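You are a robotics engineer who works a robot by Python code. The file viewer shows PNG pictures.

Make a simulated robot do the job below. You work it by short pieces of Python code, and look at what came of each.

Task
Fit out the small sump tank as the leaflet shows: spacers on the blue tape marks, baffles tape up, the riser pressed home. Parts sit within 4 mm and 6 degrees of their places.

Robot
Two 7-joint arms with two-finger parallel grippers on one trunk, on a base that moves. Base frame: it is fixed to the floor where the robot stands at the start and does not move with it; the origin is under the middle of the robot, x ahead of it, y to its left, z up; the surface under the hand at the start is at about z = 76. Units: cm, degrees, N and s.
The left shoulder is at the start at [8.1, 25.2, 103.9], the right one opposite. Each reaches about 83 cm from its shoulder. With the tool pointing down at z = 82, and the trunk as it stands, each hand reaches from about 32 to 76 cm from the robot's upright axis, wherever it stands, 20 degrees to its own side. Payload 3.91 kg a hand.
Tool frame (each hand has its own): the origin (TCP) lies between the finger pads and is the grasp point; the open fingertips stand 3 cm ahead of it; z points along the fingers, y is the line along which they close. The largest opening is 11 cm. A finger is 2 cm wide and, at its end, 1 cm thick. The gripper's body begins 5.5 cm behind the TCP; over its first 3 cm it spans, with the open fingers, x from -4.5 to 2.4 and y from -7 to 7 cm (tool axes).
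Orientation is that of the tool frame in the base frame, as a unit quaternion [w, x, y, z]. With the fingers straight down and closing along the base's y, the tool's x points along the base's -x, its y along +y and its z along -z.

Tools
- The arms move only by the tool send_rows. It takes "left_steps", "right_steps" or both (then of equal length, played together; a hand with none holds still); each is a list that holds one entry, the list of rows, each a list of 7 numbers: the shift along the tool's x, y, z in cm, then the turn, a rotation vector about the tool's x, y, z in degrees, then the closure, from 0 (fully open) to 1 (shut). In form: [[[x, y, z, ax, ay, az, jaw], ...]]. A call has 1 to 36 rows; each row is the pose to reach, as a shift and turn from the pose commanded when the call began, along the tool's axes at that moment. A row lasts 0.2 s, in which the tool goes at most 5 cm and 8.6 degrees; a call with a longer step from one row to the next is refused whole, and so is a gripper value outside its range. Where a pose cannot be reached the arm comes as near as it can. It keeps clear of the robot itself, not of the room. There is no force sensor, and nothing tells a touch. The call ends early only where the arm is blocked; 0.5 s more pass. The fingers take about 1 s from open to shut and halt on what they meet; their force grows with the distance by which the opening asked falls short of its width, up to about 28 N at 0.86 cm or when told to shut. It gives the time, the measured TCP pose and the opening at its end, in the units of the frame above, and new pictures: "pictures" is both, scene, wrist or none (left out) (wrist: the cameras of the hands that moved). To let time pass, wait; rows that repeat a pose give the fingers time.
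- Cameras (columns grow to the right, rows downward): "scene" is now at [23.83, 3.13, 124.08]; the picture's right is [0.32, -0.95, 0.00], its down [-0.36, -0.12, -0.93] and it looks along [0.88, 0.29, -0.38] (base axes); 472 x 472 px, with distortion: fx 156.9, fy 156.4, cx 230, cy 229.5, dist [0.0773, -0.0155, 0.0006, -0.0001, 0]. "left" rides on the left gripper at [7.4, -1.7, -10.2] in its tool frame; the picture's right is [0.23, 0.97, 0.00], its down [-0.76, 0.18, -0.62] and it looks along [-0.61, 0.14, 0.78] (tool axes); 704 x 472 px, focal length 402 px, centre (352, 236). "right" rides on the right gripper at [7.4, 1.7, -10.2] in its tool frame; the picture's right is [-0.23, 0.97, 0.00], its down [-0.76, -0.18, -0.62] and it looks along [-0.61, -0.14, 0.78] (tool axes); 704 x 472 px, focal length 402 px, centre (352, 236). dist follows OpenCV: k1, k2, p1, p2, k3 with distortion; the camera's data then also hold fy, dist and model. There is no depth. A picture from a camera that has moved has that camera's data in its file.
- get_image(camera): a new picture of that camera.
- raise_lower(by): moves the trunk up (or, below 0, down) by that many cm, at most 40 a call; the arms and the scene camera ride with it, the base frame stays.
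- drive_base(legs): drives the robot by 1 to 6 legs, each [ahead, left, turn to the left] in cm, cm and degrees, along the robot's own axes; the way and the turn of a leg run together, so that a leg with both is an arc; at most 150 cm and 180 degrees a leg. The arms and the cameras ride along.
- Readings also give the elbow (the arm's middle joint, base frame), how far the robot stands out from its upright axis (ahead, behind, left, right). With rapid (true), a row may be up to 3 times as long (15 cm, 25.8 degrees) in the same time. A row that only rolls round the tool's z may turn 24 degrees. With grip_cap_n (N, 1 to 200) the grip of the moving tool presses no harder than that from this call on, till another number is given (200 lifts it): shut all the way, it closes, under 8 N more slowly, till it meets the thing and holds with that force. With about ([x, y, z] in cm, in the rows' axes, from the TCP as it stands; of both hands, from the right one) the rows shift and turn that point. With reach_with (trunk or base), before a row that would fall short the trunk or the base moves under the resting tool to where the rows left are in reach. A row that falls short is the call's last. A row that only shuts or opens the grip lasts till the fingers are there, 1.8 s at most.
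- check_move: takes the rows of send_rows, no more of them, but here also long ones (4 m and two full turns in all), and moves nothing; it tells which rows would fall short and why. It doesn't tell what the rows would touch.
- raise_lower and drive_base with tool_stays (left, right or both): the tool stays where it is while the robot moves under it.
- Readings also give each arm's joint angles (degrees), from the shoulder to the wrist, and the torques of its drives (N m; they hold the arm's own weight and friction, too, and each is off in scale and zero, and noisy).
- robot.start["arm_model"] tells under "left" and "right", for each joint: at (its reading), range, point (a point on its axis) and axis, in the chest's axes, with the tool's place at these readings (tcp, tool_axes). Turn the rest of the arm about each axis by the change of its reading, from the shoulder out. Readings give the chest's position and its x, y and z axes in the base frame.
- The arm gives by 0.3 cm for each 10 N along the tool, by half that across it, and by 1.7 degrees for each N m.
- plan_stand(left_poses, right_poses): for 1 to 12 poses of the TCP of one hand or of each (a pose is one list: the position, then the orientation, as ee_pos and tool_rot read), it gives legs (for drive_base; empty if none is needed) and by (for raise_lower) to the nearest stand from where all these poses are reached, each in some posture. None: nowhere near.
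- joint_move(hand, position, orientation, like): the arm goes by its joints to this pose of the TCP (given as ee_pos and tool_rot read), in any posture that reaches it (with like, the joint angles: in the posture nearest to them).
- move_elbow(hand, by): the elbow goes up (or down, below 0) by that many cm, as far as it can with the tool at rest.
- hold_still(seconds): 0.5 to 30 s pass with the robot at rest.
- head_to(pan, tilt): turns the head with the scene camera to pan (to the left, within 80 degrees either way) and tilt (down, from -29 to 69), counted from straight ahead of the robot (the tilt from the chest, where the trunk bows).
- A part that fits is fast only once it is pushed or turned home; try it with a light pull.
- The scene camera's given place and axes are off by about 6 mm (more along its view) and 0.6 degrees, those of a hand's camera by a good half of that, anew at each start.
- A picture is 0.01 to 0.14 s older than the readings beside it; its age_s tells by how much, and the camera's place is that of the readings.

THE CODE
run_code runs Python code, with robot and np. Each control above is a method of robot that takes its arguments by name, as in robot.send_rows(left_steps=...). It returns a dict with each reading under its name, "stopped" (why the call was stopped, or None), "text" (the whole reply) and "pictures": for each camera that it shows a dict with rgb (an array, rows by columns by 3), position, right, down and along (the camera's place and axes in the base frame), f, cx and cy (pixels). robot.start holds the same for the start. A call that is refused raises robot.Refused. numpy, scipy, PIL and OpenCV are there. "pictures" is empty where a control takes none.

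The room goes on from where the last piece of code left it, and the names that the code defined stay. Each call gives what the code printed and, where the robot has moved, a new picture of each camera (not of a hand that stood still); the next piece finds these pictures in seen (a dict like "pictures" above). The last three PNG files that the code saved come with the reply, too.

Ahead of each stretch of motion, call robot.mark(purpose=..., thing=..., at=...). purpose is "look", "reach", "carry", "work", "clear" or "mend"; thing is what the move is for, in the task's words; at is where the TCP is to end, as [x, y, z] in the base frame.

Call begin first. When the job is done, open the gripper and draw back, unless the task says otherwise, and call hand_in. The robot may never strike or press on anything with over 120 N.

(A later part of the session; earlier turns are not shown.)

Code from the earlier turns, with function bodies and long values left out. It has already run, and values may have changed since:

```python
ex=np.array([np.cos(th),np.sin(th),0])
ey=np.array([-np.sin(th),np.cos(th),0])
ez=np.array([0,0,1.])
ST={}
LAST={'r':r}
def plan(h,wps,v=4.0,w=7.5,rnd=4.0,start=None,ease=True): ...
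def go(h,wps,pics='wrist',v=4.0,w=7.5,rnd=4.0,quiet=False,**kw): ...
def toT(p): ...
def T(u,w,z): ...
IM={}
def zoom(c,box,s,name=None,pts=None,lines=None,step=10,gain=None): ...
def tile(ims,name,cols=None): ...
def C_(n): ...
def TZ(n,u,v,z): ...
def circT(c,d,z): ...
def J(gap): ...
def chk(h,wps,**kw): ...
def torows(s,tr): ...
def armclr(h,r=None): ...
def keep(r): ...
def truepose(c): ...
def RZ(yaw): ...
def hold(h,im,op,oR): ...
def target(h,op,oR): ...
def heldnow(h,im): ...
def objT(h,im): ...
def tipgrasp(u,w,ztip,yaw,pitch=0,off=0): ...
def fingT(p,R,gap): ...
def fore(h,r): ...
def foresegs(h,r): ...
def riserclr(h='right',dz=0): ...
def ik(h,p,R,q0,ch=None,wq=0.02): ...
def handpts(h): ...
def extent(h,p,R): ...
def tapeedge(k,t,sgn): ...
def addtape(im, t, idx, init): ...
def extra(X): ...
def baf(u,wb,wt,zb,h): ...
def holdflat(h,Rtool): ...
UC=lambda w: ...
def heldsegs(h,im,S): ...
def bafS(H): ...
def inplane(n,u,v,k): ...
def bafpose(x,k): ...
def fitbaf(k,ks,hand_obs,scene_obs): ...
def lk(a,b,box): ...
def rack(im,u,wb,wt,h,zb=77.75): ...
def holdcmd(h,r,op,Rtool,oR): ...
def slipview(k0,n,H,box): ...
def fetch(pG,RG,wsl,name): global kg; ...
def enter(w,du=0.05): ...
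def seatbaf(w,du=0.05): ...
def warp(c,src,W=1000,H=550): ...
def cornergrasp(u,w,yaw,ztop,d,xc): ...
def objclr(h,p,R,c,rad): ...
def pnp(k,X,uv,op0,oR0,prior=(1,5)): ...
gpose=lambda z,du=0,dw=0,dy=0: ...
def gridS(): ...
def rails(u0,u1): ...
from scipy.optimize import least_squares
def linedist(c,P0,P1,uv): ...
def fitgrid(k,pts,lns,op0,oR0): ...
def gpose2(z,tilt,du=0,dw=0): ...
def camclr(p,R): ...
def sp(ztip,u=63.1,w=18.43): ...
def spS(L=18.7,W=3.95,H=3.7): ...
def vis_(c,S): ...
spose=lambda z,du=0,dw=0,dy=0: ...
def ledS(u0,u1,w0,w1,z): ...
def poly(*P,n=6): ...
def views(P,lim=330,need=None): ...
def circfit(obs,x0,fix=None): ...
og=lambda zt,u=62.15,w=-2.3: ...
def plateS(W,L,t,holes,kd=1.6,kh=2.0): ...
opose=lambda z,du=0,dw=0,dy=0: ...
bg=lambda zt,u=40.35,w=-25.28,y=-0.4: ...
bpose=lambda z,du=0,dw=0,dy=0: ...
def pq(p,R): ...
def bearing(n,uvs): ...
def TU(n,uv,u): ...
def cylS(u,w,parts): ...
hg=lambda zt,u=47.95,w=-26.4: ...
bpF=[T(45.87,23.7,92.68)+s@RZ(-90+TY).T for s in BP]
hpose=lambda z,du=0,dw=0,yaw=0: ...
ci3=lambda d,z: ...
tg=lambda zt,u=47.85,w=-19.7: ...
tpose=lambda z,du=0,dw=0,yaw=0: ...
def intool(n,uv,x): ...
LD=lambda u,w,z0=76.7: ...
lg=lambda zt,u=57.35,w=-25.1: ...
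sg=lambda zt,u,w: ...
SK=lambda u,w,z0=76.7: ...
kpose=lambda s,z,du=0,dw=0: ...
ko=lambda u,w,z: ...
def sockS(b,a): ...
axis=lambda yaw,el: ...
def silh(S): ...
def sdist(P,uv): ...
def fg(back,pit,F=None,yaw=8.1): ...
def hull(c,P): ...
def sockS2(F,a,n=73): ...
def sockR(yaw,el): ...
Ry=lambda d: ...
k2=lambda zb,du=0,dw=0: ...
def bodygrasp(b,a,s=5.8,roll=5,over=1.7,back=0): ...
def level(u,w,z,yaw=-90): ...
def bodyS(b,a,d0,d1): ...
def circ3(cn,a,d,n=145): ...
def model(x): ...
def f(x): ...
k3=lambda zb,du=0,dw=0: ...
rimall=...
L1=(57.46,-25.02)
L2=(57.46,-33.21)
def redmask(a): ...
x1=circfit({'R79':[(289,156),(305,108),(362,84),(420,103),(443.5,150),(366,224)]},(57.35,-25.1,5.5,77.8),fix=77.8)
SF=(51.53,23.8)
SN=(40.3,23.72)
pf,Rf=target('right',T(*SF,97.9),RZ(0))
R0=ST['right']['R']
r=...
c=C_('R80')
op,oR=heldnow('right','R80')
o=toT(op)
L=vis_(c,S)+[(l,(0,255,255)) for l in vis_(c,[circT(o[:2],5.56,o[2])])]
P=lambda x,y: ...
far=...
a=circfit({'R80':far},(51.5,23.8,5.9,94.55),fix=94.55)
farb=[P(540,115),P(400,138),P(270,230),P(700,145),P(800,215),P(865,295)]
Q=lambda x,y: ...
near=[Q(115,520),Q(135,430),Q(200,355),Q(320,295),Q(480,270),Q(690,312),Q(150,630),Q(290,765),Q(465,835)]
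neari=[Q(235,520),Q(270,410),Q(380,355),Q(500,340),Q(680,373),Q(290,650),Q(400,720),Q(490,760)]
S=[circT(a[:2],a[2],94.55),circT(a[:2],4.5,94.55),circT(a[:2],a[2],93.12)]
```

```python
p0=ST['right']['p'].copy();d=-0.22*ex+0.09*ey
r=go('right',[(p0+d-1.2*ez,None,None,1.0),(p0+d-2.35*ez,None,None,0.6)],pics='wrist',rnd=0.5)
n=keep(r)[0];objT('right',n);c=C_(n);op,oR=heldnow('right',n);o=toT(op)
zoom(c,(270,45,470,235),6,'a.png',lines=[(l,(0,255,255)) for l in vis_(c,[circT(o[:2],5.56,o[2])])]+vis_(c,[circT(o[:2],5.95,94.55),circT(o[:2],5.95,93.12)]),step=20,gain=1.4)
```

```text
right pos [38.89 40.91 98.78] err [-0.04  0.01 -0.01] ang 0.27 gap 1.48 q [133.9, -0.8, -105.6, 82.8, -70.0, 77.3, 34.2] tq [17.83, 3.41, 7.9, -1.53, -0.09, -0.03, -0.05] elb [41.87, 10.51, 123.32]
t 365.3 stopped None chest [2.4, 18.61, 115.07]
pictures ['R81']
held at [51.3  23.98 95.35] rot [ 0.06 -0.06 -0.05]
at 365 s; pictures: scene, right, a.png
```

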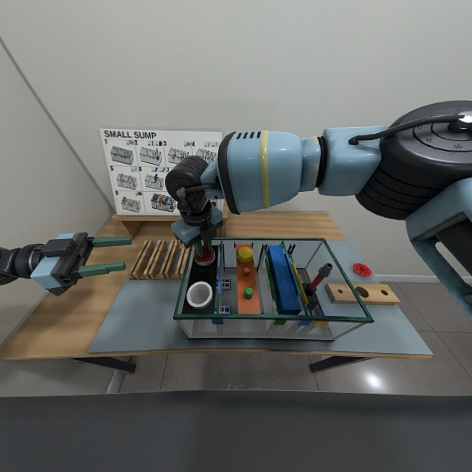

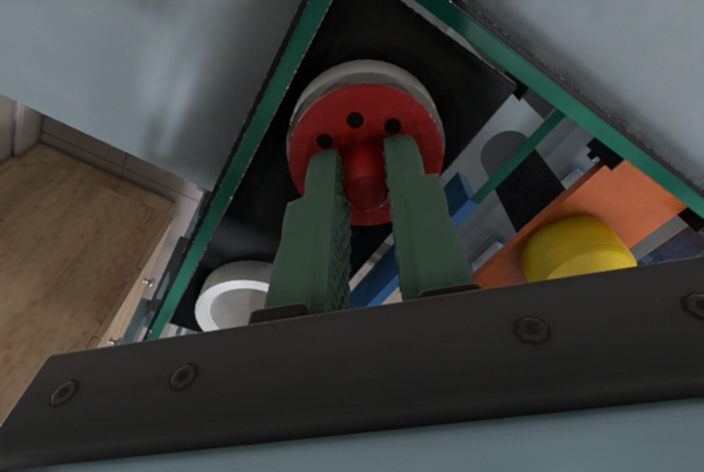

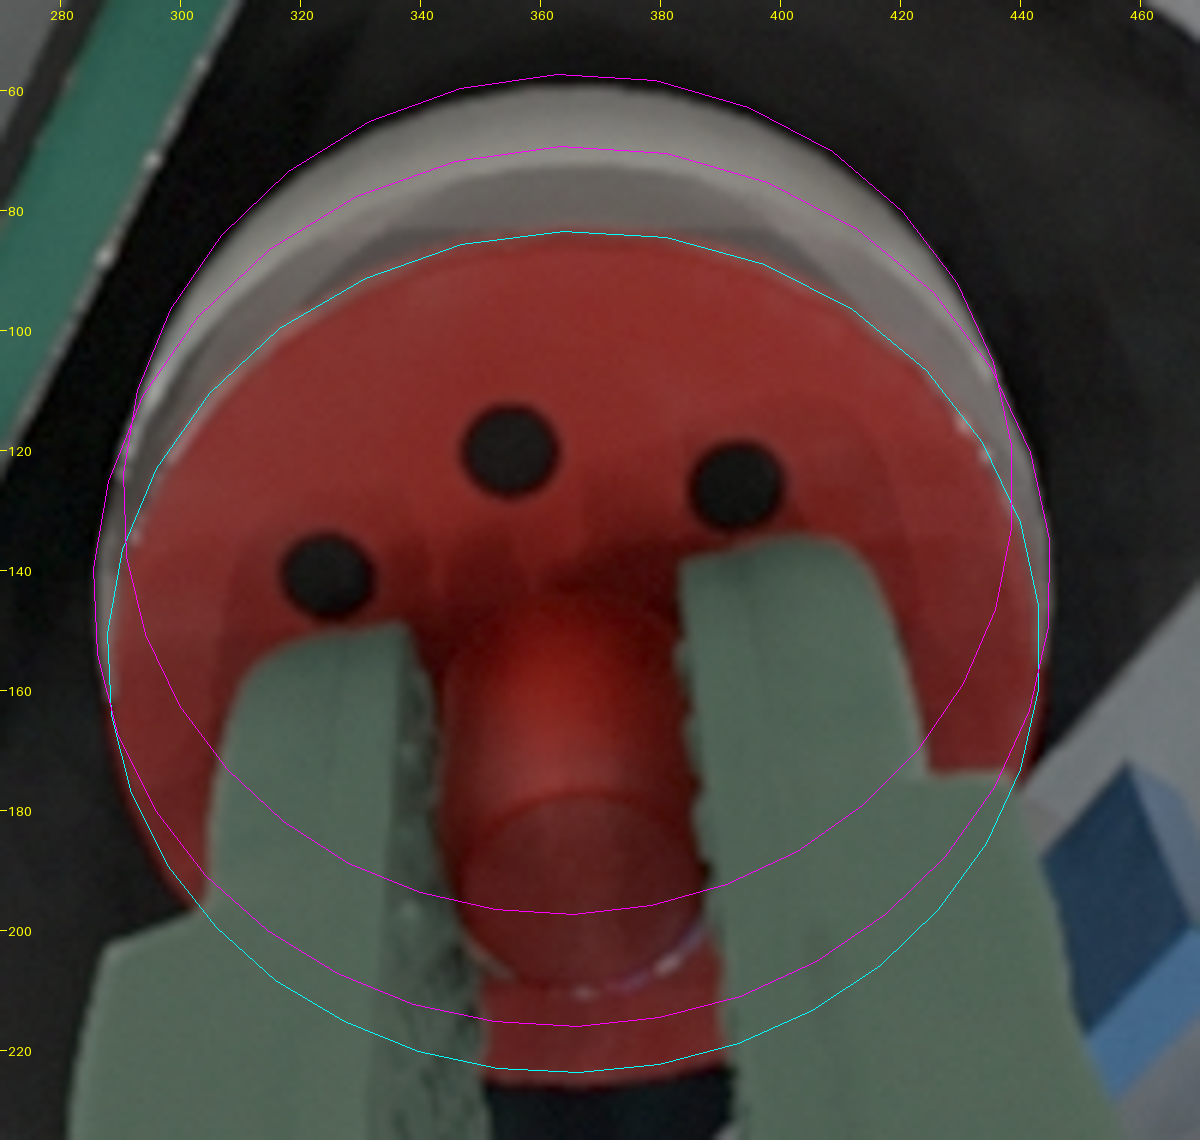

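```python
p0=ST['right']['p'].copy()
r=go('right',[(p0-0.42*ez-0.03*(ex+ey),None,None,0.4)],pics='wrist');na=keep(r)[0]
robot.mark(purpose='clear',thing='red lid',at=[float(x) for x in p0+5*ez])
r=robot.send_rows(right_steps=[[[0,0,0,0,0,0,J(3.0)]]]);ST['right']['j']=J(3.0)
r=go('right',[(p0+5*ez,None,None,2.0)],pics='both');n=keep(r)
c=C_(n[1])
tile([zoom(C_(na),(270,45,470,235),4,step=20,gain=1.4),zoom(c,(270,10,470,200),4,step=20,gain=1.4)],'a.png',2)
```

```text
right pos [38.96 40.91 98.3 ] err [ 0.05  0.04 -0.07] ang 0.27 gap 1.48 q [133.5, -0.8, -105.9, 83.0, -70.3, 76.9, 34.3] tq [17.76, 2.96, 7.39, -1.79, -0.04, 0.05, 0.0] elb [41.81, 10.68, 123.03]
t 366.2 stopped None chest [2.39, 18.6, 115.08]
pictures ['R82']
right pos [ 38.91  40.89 103.76] err [-0.02 -0.01 -0.03] ang 0.27 gap 2.95 q [137.6, -0.3, -101.9, 81.1, -66.7, 82.2, 32.9] tq [17.66, 4.07, 7.81, -2.43, 0.01, 0.09, -0.11] elb [41.22, 10.3, 125.68]
t 367.9 stopped None chest [2.39, 18.61, 115.08]
pictures ['S93', 'R83']
at 368 s; pictures: scene, right, a.png
```

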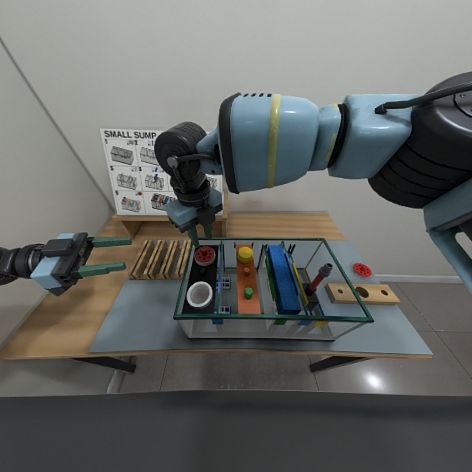

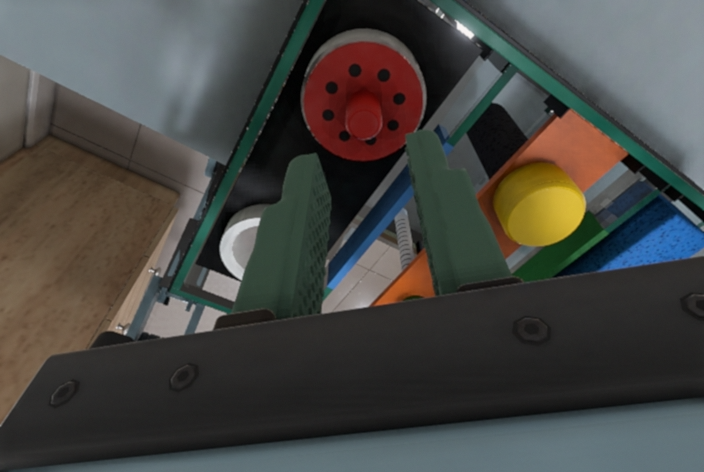

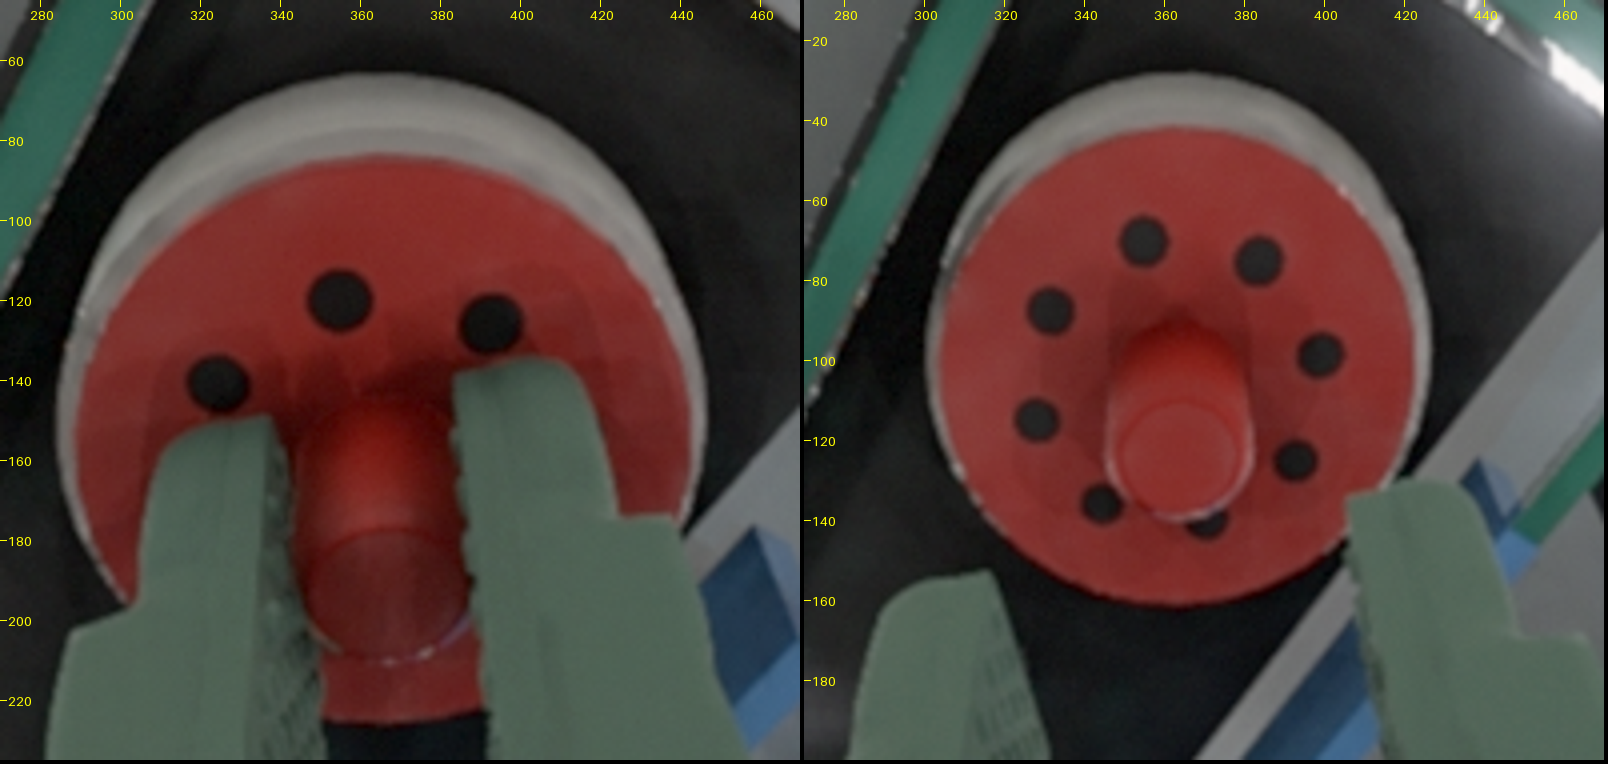

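```python
x=circfit({'R83':[(304,101),(364,41.5),(423,101),(363,161),(322,59),(405,59),(322,144)]},(51.3,24,5.56,94.9),fix=94.9);print(TZ('R83',363.5,124,96.9))
pg,Rg=tipgrasp(*L2,78.25,-135)
W=[(T(55,-14,104.2),Rg,J(3.4),4.5),(T(57.3,-32,100),Rg,None,4.5),(T(*L2,86),Rg,None,3.5),(pg,Rg,J(3.0),1.5)]
chk('right',W,rnd=7)
```

```text
circle [51.2  23.77  5.63 94.9 ] rms 0.023
[51.2  23.79 96.9 ]
right 21 every row is in reach
at 368 s; pictures: scene
```

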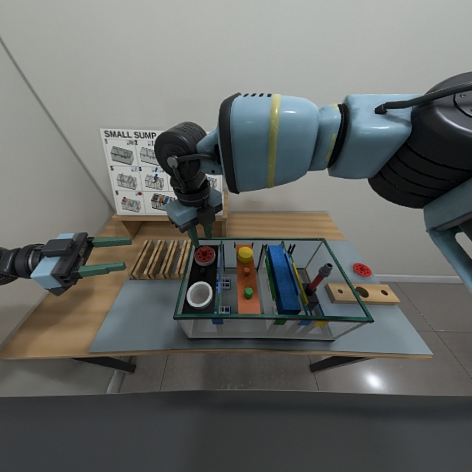

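```python
robot.mark(purpose='reach',thing='second red lid',at=[float(x) for x in pg])
r=go('right',W,pics='wrist',rnd=7);n=keep(r)[0];armclr('right')
c=C_(n);print(toT(truepose(IM[n])[0]))
zoom(c,(250,40,500,270),5,'a.png',step=20)
```

```text
right pos [65.67 -9.93 81.19] err [ 0.04 -0.09 -0.06] ang 0.35 gap 3.09 q [117.4, 60.7, -118.1, 75.2, -82.1, 64.2, -32.2] tq [15.43, 0.97, 7.3, -0.57, -0.05, -0.06, -0.08] elb [40.85, -22.95, 113.34]
t 372.4 stopped None chest [2.41, 18.54, 115.22]
pictures ['R84']
 arm: elbow [ 30. -36. 113.] wrist [ 57. -33. 100.] forearm axis to rim 21.7 TCP [ 57.46 -33.31  81.19]
[ 57.4  -33.19  81.17]
at 372 s; pictures: scene, right, a.png
```

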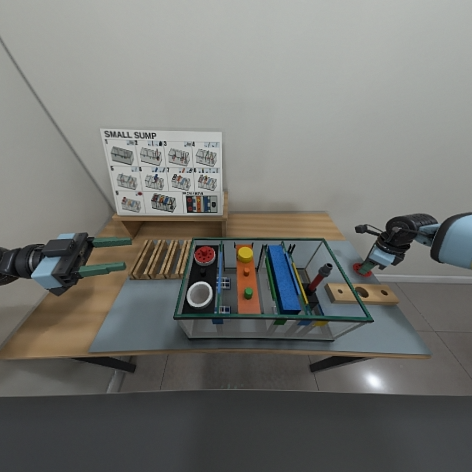

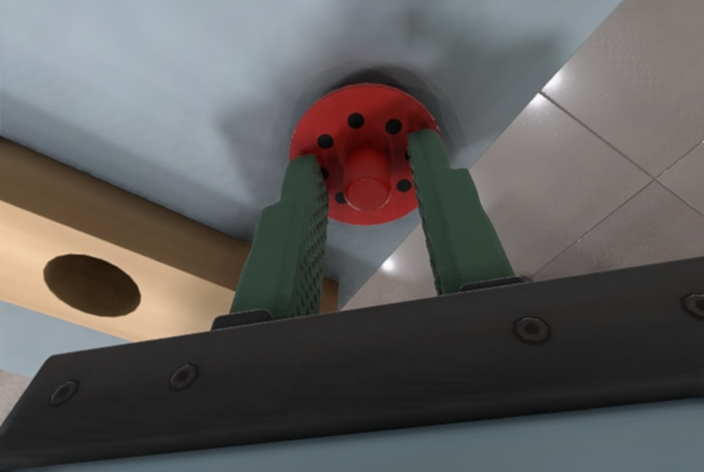

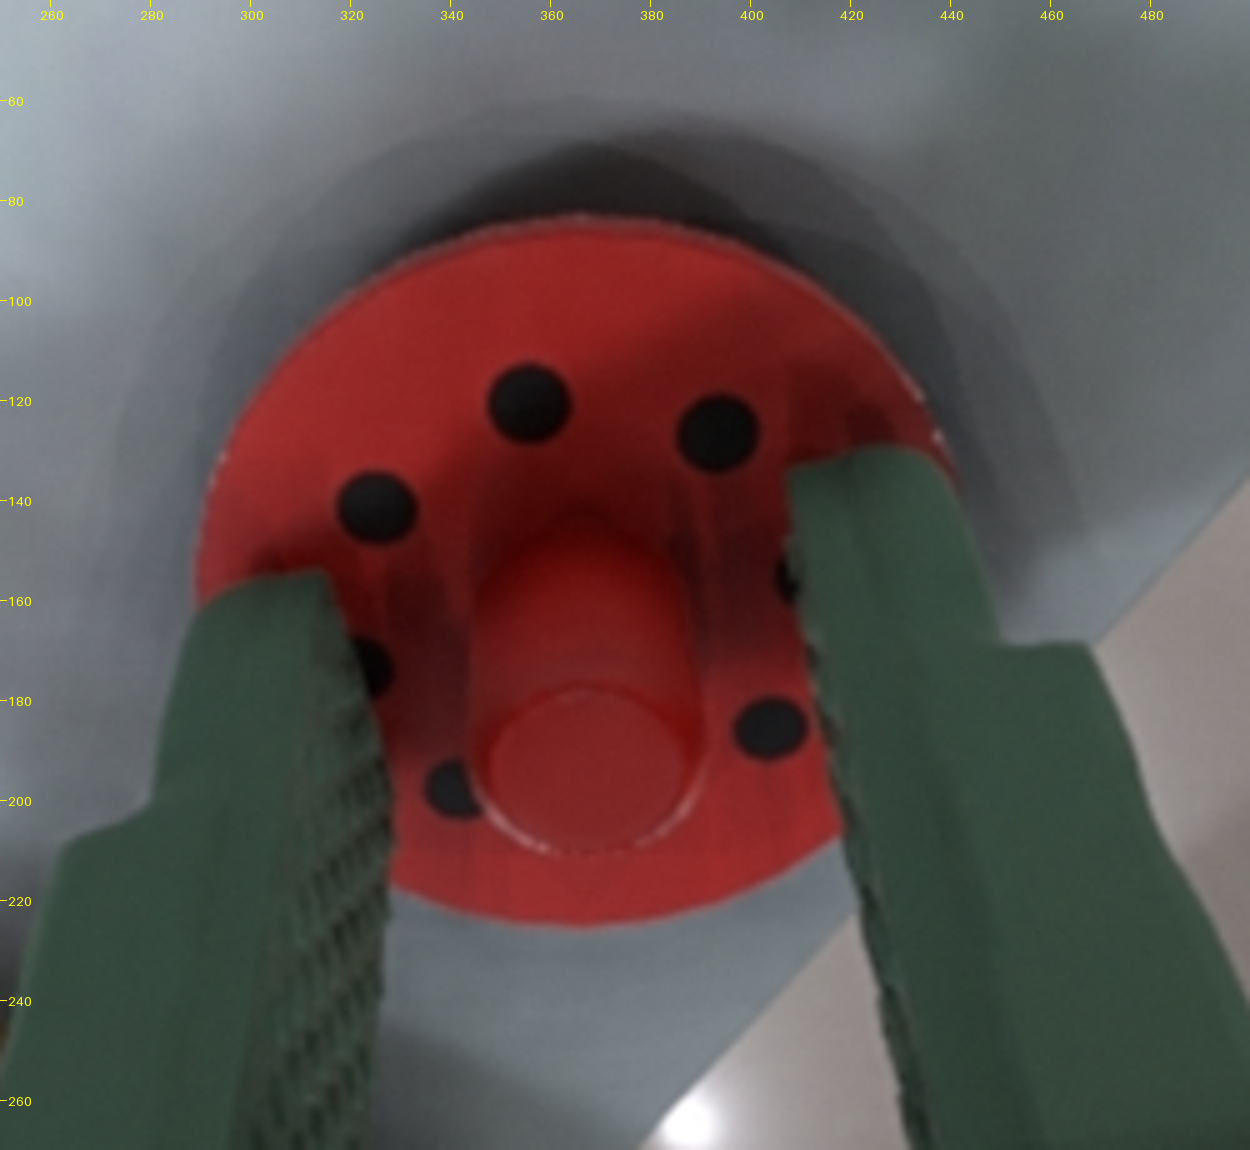

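```python
pn=T(39.95,23.6,100.4);R0=ST['right']['R']
W=[(T(*L2,84),R0,None,2.0),(T(57.0,-30,101.5),R0,None,3.8),(T(53.5,-14,104.4),R0,None,4.0),(T(41,20.5,103.6),R0,None,4.0),(pn,R0,None,2.0)]
tr=plan('right',W+[(pn-2.1*ez,R0,None,2.0)],rnd=6)
k=robot.check_move(right_steps=[torows(ST['right'],tr)]);print(len(tr),k['text'])
if 'every row is in reach' in k['text']:
    r=robot.send_rows(right_steps=[[[0,0,0,0,0,0,J(0.6)]]],pictures='wrist');ST['right']['j']=J(0.6);LAST['r']=r;print(r['right_finger_gap']);n0=keep(r)[0]
    if 1.3<r['right_finger_gap']<1.65:
        robot.mark(purpose='carry',thing='second red lid',at=[float(x) for x in pn-2.0*ez])
        r=go('right',W,pics='both',rnd=6);n=keep(r);armclr('right')
        c=C_(n[1]);objT('right',n[1]);op,oR=heldnow('right',n[1]);o=toT(op)
        zoom(c,(270,25,470,235),6,'a.png',lines=[(l,(0,255,255)) for l in vis_(c,[circT(o[:2],5.56,o[2])])]+vis_(c,[circT(o[:2],5.95,94.55),circT(o[:2],5.95,93.12)]),step=20,gain=1.4)
```

```text
24 every row is in reach
1.45
pictures ['R85']
right pos [ 28.47  36.69 100.32] err [-0.05  0.09 -0.08] ang 0.35 gap 1.45 q [140.7, 0.5, -102.4, 104.6, -68.5, 73.3, 53.4] tq [14.7, 4.49, 7.67, -2.1, -0.15, -0.05, -0.04] elb [40.94, 9.53, 127.14]
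t 378.2 stopped None chest [2.37, 18.51, 115.02]
pictures ['S94', 'R86']
 arm: elbow [ 42.  -6. 127.] wrist [ 40.  24. 119.] forearm axis to rim 24.1 TCP [ 39.94  23.7  100.32]
held at [40.14 23.82 97.03] rot [-0.27 -0.18  0.13]
at 378 s; pictures: scene, right, a.png
```

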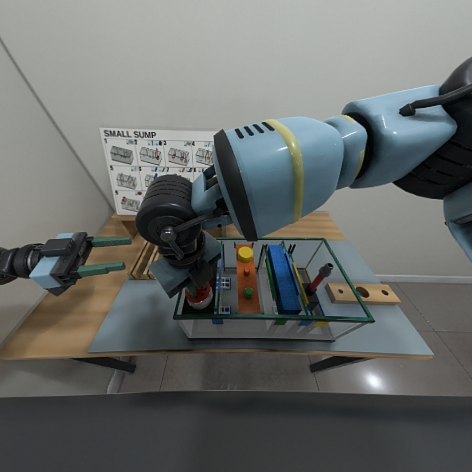

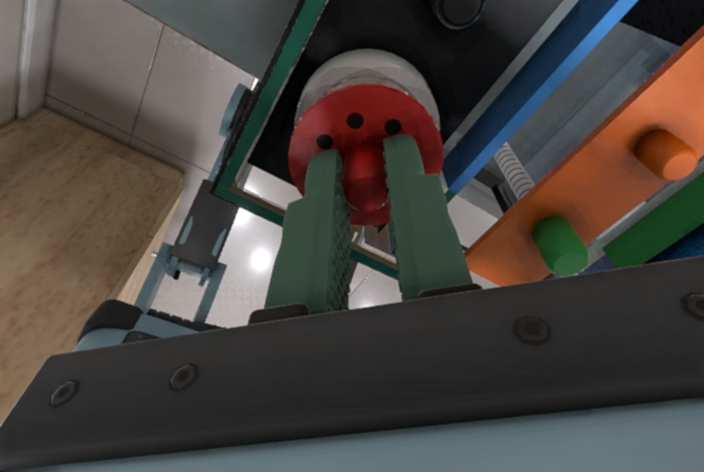

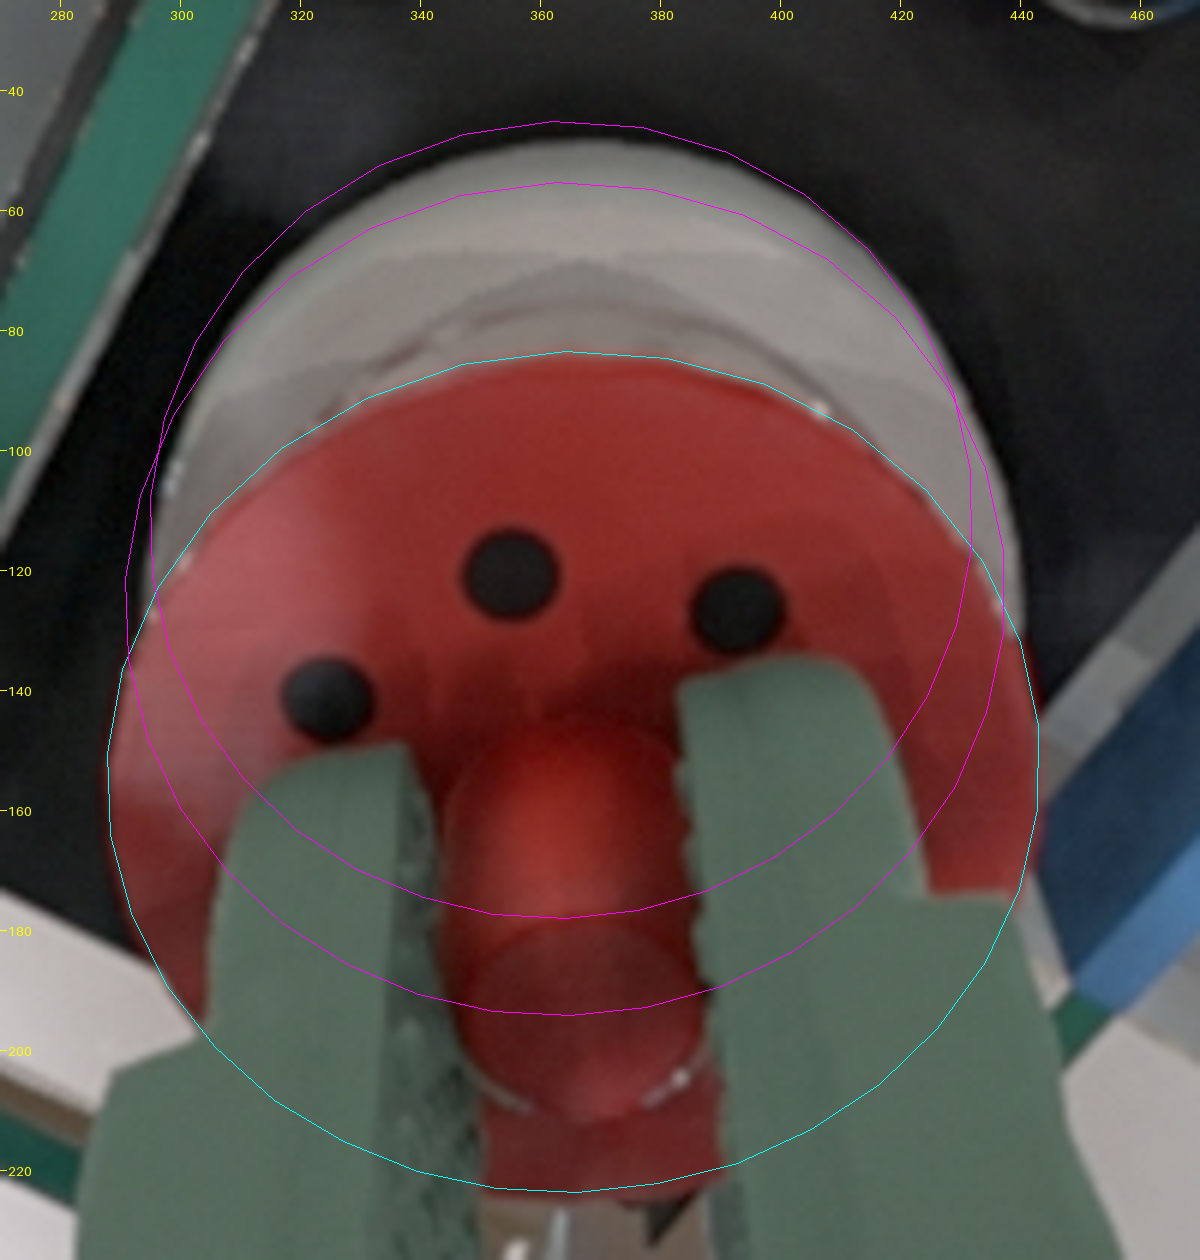

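```python
pts=[P(143,590),P(160,490),P(215,360),P(590,139),P(430,172),P(750,168),P(1024,600),P(1005,490),P(950,365)]
a=circfit({n[1]:[pts[i] for i in (0,1,2,6,7,8)]},(40,23.8,5.9,94.55),fix=94.55)
b=circfit({n[1]:[pts[i] for i in (3,4,5)]+[P(300,255),P(870,250)]},(40,23.8,5.9,93.12),fix=93.12)
# centre with known diameter 5.95
def f(x):
    return [np.hypot(*(TZ(n[1],*pts[i],94.55)[:2]-x))-2.975 for i in (0,1,2,6,7,8)]+[np.hypot(*(TZ(n[1],*pts[i],93.12)[:2]-x))-2.975 for i in (3,4,5)]
s=least_squares(f,[40,23.8]);print(s.x,s.fun,o)
```

```text
circle [40.23 23.76  5.92 94.55] rms 0.021
circle [40.19 23.67  5.84 93.12] rms 0.007
[40.14 23.7 ] [-0.    0.02  0.09  0.03  0.01  0.04 -0.04 -0.06 -0.01] [40.14 23.82 97.03]
at 378 s; pictures: none, as the robot has not moved
```

```python
p0=ST['right']['p'].copy();d=0.04*ex-0.13*ey
pe=p0+d;pe[2]=98.38
r=go('right',[(p0+d-0.8*ez,None,None,0.9),(pe,None,None,0.5)],pics='wrist',rnd=0.4)
n=keep(r)[0];objT('right',n);c=C_(n)
tile([zoom(C_('R82'),(270,45,470,235),4,step=20,gain=1.4),zoom(c,(270,45,470,235),4,step=20,gain=1.4)],'a.png',2)
```

```text
right pos [28.65 36.5  98.21] err [ 0.04  0.01 -0.17] ang 0.35 gap 1.45 q [139.0, 0.3, -104.3, 105.3, -70.7, 71.5, 54.1] tq [15.53, 4.3, 8.06, -2.04, 0.0, 0.11, -0.14] elb [40.99, 9.93, 126.2]
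t 379.5 stopped None chest [2.37, 18.5, 115.02]
pictures ['R87']
held at [40.1  23.68 94.9 ] rot [-0.16 -0.02  0.1 ]
at 380 s; pictures: scene, right, a.png
```

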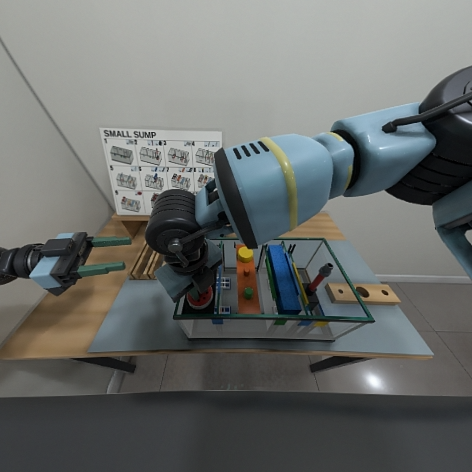

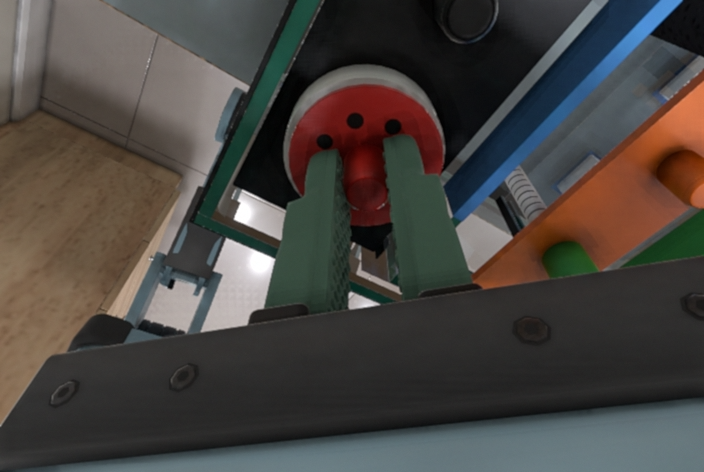

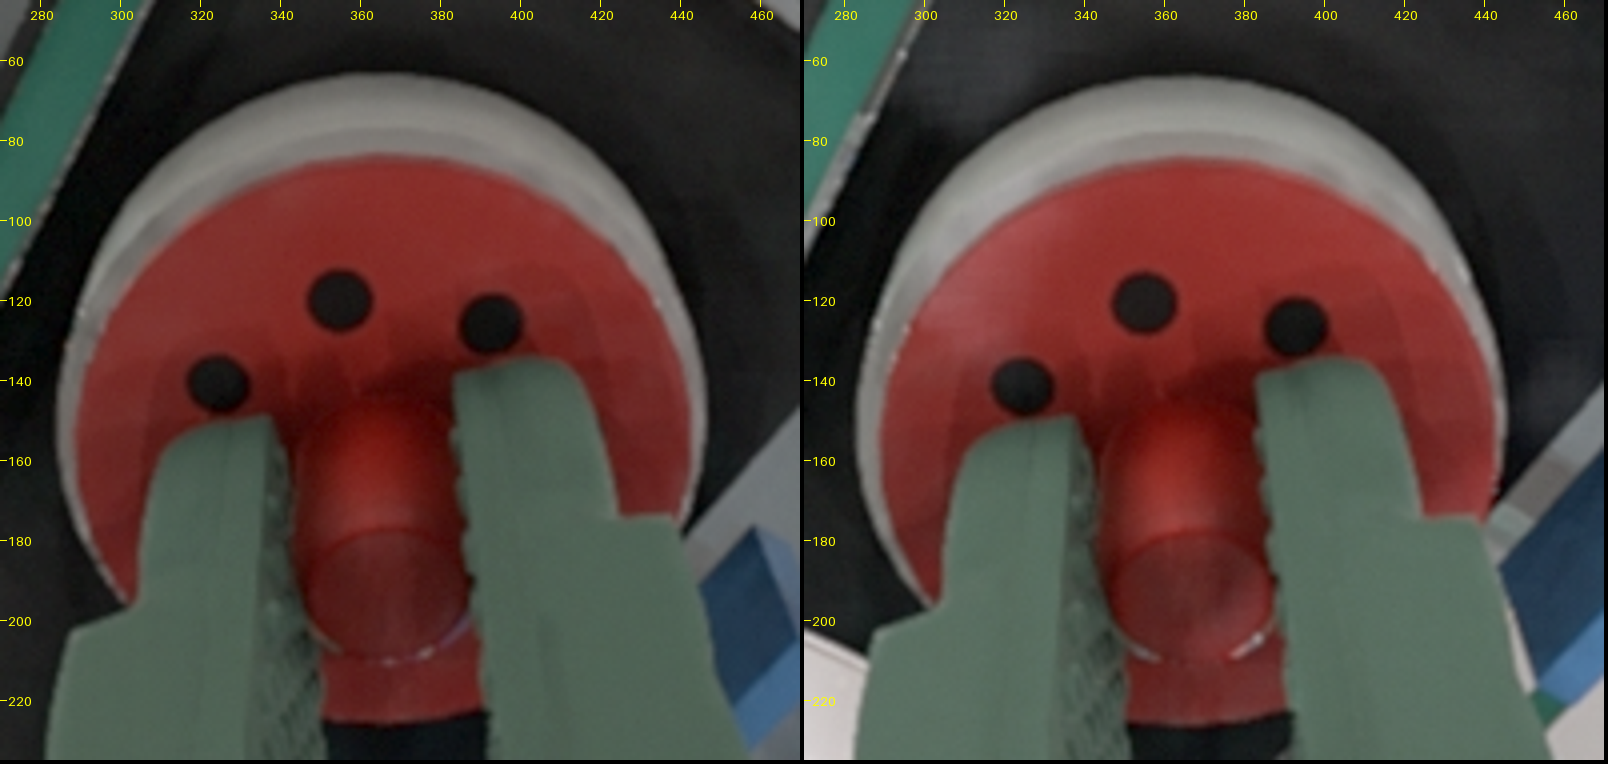

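```python
p0=ST['right']['p'].copy()
robot.mark(purpose='clear',thing='second red lid',at=[float(x) for x in T(42,22,107)])
r=robot.send_rows(right_steps=[[[0,0,0,0,0,0,J(3.0)]]]);ST['right']['j']=J(3.0)
r=go('right',[(p0+4*ez,None,None,2.0),(T(42,22,107),None,J(6),3.0)],pics='both',rnd=1.5);n=keep(r)
c=C_(n[1])
zoom(c,(150,0,550,260),3.5,'a.png',step=20,gain=1.4)
```

```text
right pos [ 31.03  35.84 106.97] err [ 0.02 -0.02 -0.03] ang 0.27 gap 5.97 q [145.4, 4.9, -97.8, 100.9, -62.3, 80.4, 46.8] tq [15.51, 4.29, 7.49, -3.05, -0.07, 0.09, -0.09] elb [40.93, 6.79, 129.56]
t 381.6 stopped None chest [2.41, 18.51, 114.76]
pictures ['S95', 'R88']
at 382 s; pictures: scene, right, a.png
```

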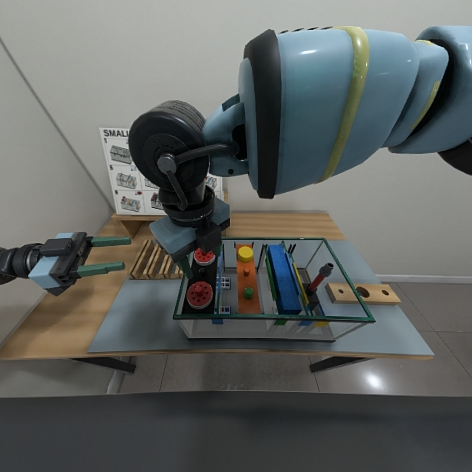

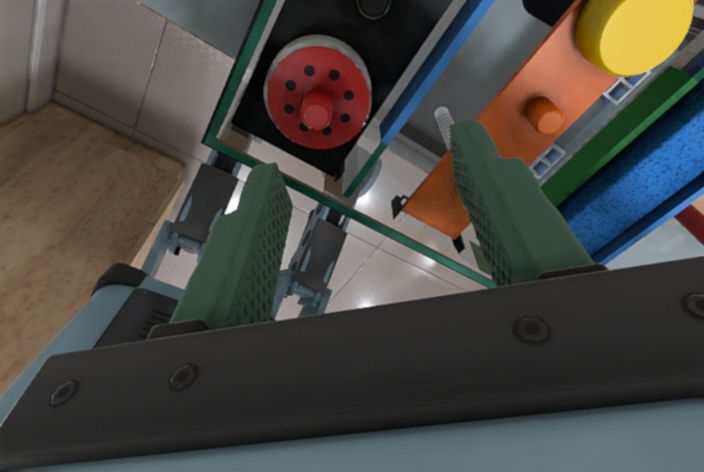

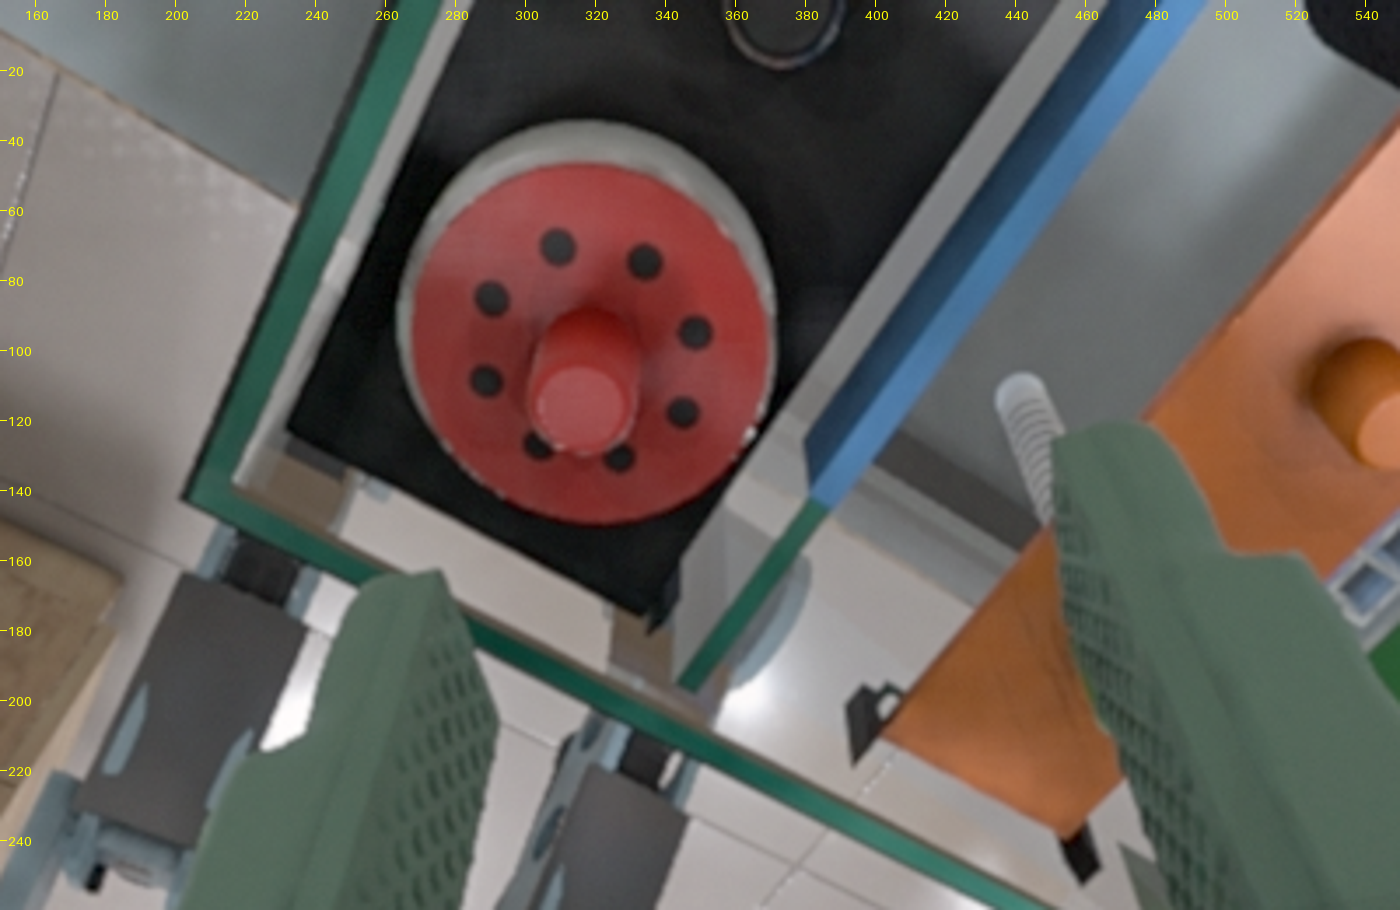

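```python
pe=T(46,-26,108);W=[(T(45,0,109),None,J(9),4.5),(pe,None,0.0,4.5)]
tr=plan('right',W,rnd=8)
k=robot.check_move(right_steps=[torows(ST['right'],tr)]);print(len(tr),k['text'])
if 'every row is in reach' in k['text']:
    robot.mark(purpose='clear',thing='sump tank',at=[float(x) for x in pe])
    r=go('right',W,pics='both',rnd=8);n=keep(r);armclr('right')
    l=keep(robot.get_image(camera='left'))[0]
    zoom(C_(n[0]),(160,220,390,350),6,'a.png',step=0,gain=1.2)
    zoom(C_(l),(0,0,704,472),2,'b.png',step=0,gain=1.2)
    zoom(C_(n[0]),(95,120,230,220),10,'c.png',step=0)
```

```text
12 every row is in reach
right pos [ 52.21  -7.32 108.04] err [-0.12  0.01  0.04] ang 0.26 gap 10.86 q [148.4, 77.6, -103.9, 111.6, -76.9, 103.8, -9.9] tq [10.03, -5.38, 7.73, -0.69, -0.15, 0.07, -0.06] elb [33.37, -30.55, 118.9]
t 384.5 stopped None chest [2.46, 18.52, 115.13]
pictures ['S96', 'R89']
 arm: elbow [ 20. -41. 119.] wrist [ 46. -26. 127.] forearm axis to rim 34.2 TCP [ 45.89 -25.95 108.04]
pictures ['L75']
at 385 s; pictures: scene, right, a.png, b.png, c.png
```

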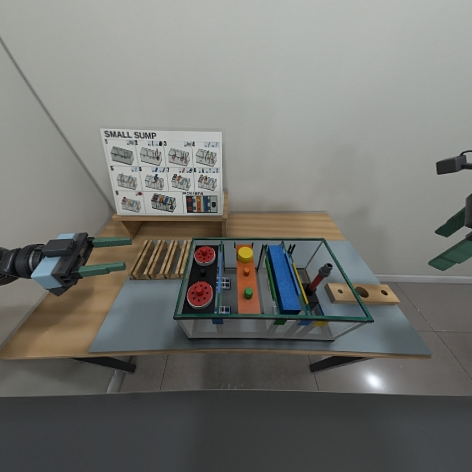

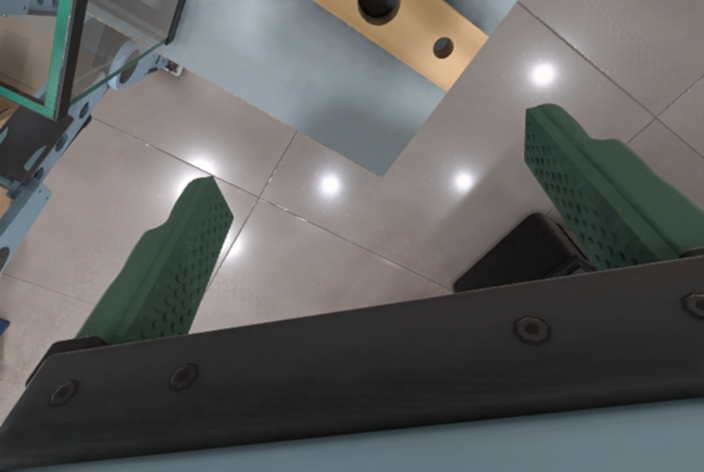

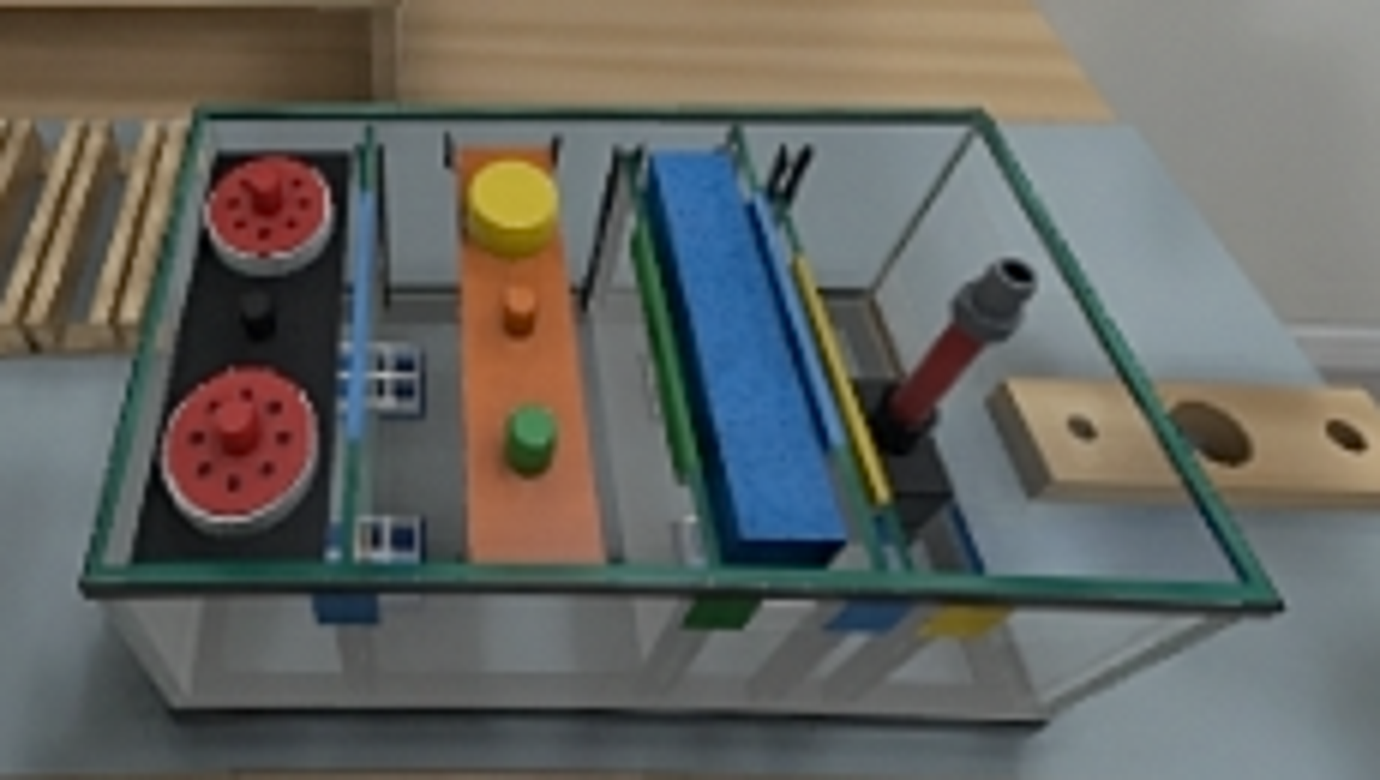

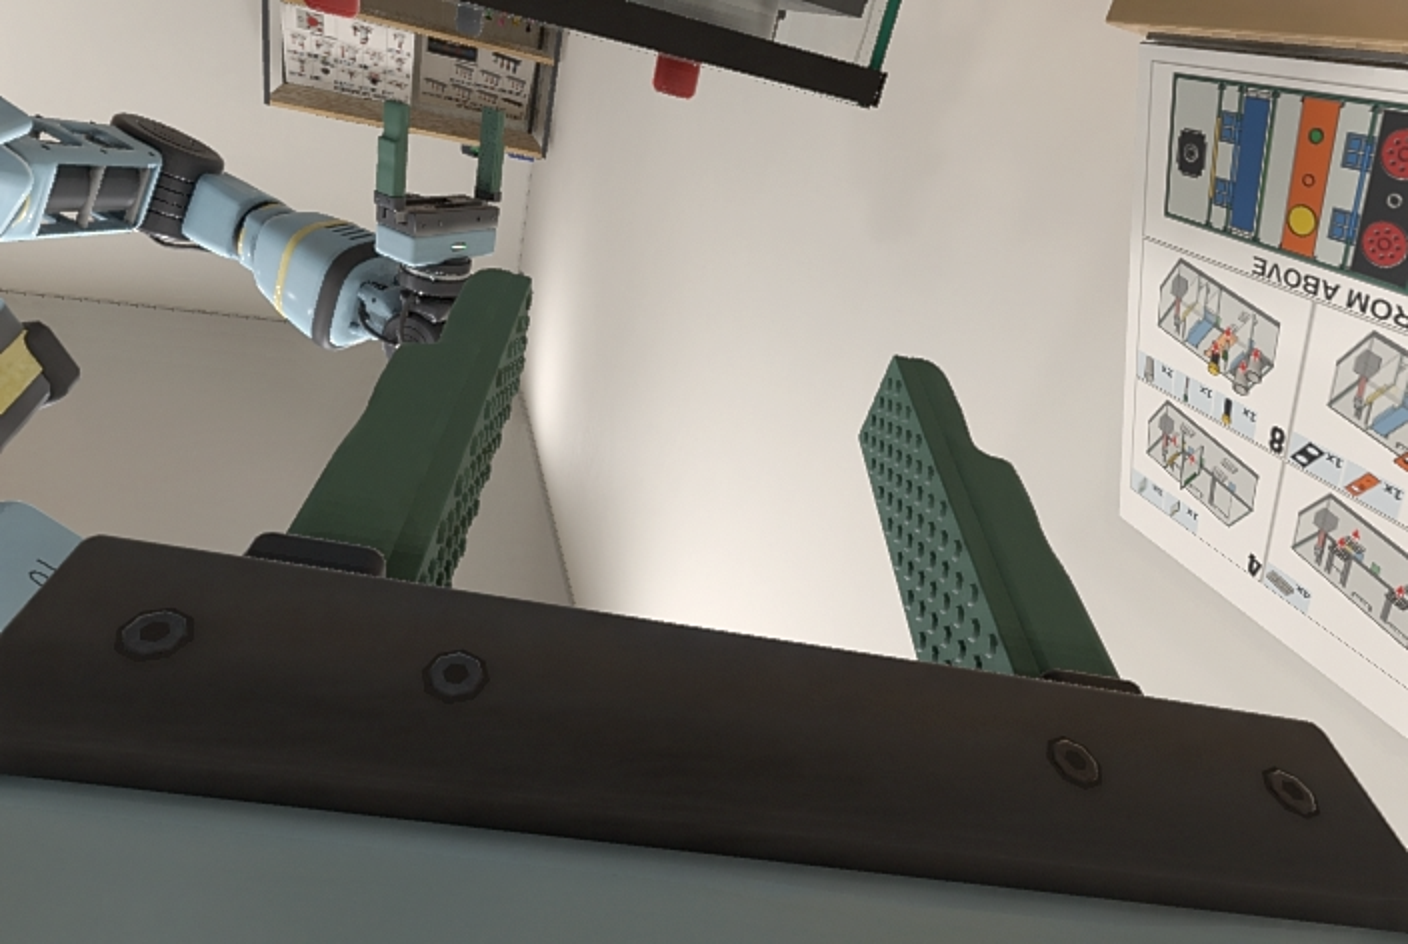

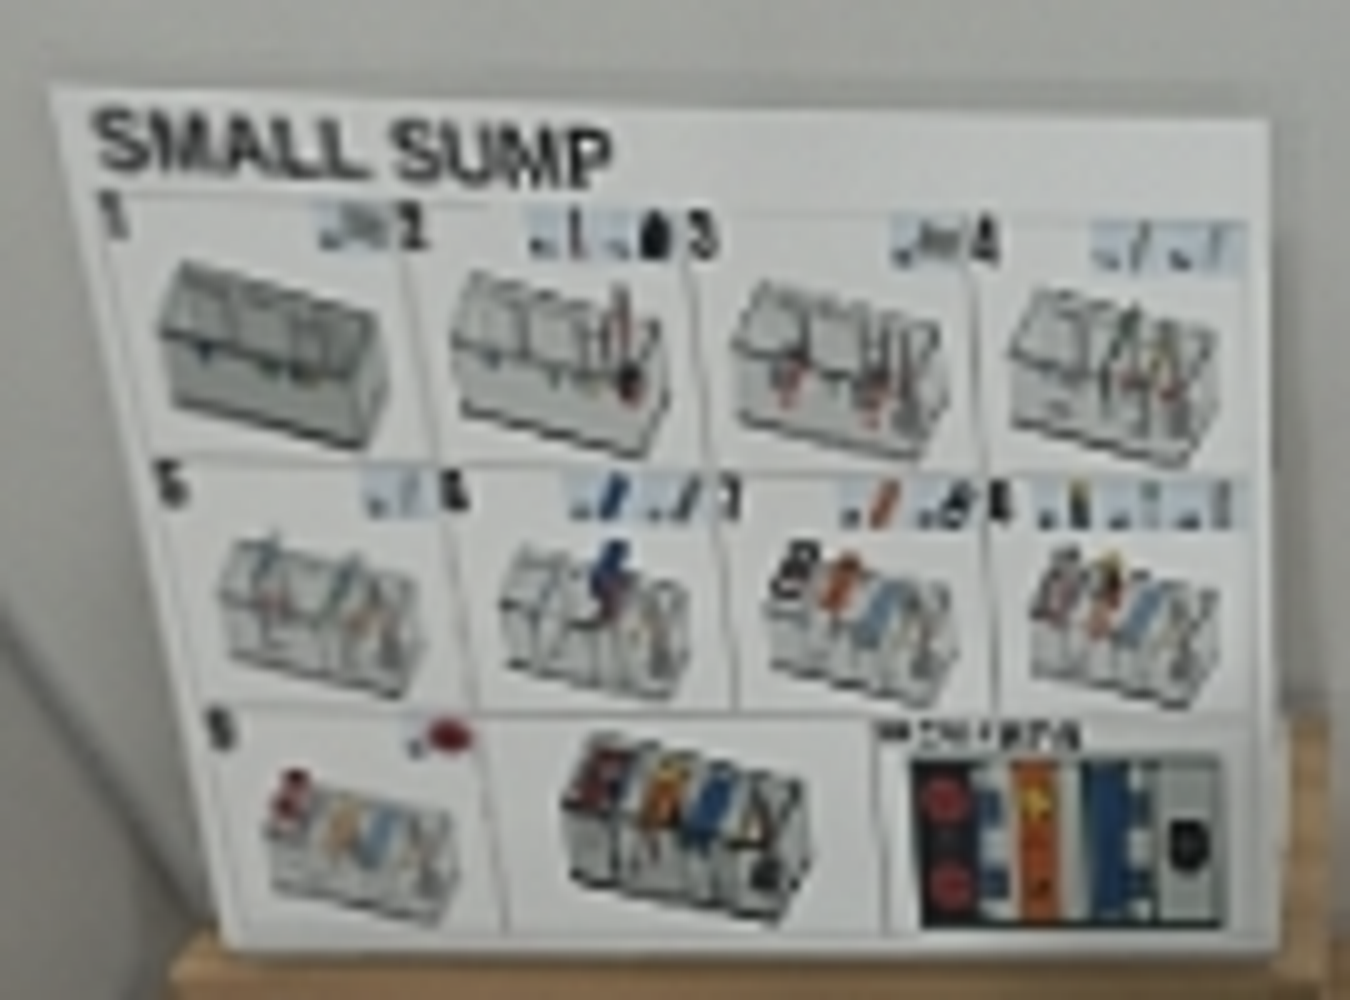

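```python
x=circfit({'R88':[(150+412/3.5,345/3.5),(150+590/3.5,162/3.5),(150+768/3.5,350/3.5),(150+600/3.5,524/3.5),(150+460/3.5,220/3.5),(150+720/3.5,225/3.5)]},(40.1,23.7,5.56,94.9),fix=94.9)
print('knob',TZ('R88',150+582/3.5,408/3.5,96.9))
y=circfit({'R88':[(150+396/3.5,320/3.5),(150+778/3.5,330/3.5),(150+420/3.5,420/3.5),(150+762/3.5,415/3.5),(150+425/3.5,235/3.5)]},(40.1,23.7,5.9,94.55),fix=94.55)
cl=C_(l);cs=C_('S96')
K=[circT(s,1.6,z) for s in ((51.3,23.85),(40.15,23.7)) for z in (96.9,)]
A=zoom(cl,(130,0,400,70),5,lines=vis_(cl,K),step=20)
B=zoom(cs,(160,220,390,350),5.8,lines=vis_(cs,rimall),step=0)
tile([A,B],'a.png',1)
tile([zoom(C_('S91'),(100,200,420,370),3,step=0),zoom(cs,(100,200,420,370),3,step=0)],'b.png',1)
```

```text
circle [40.09 23.54  5.63 94.9 ] rms 0.035
knob [40.1  23.55 96.9 ]
circle [39.99 23.59  6.01 94.55] rms 0.025
at 385 s; pictures: a.png, b.png
```

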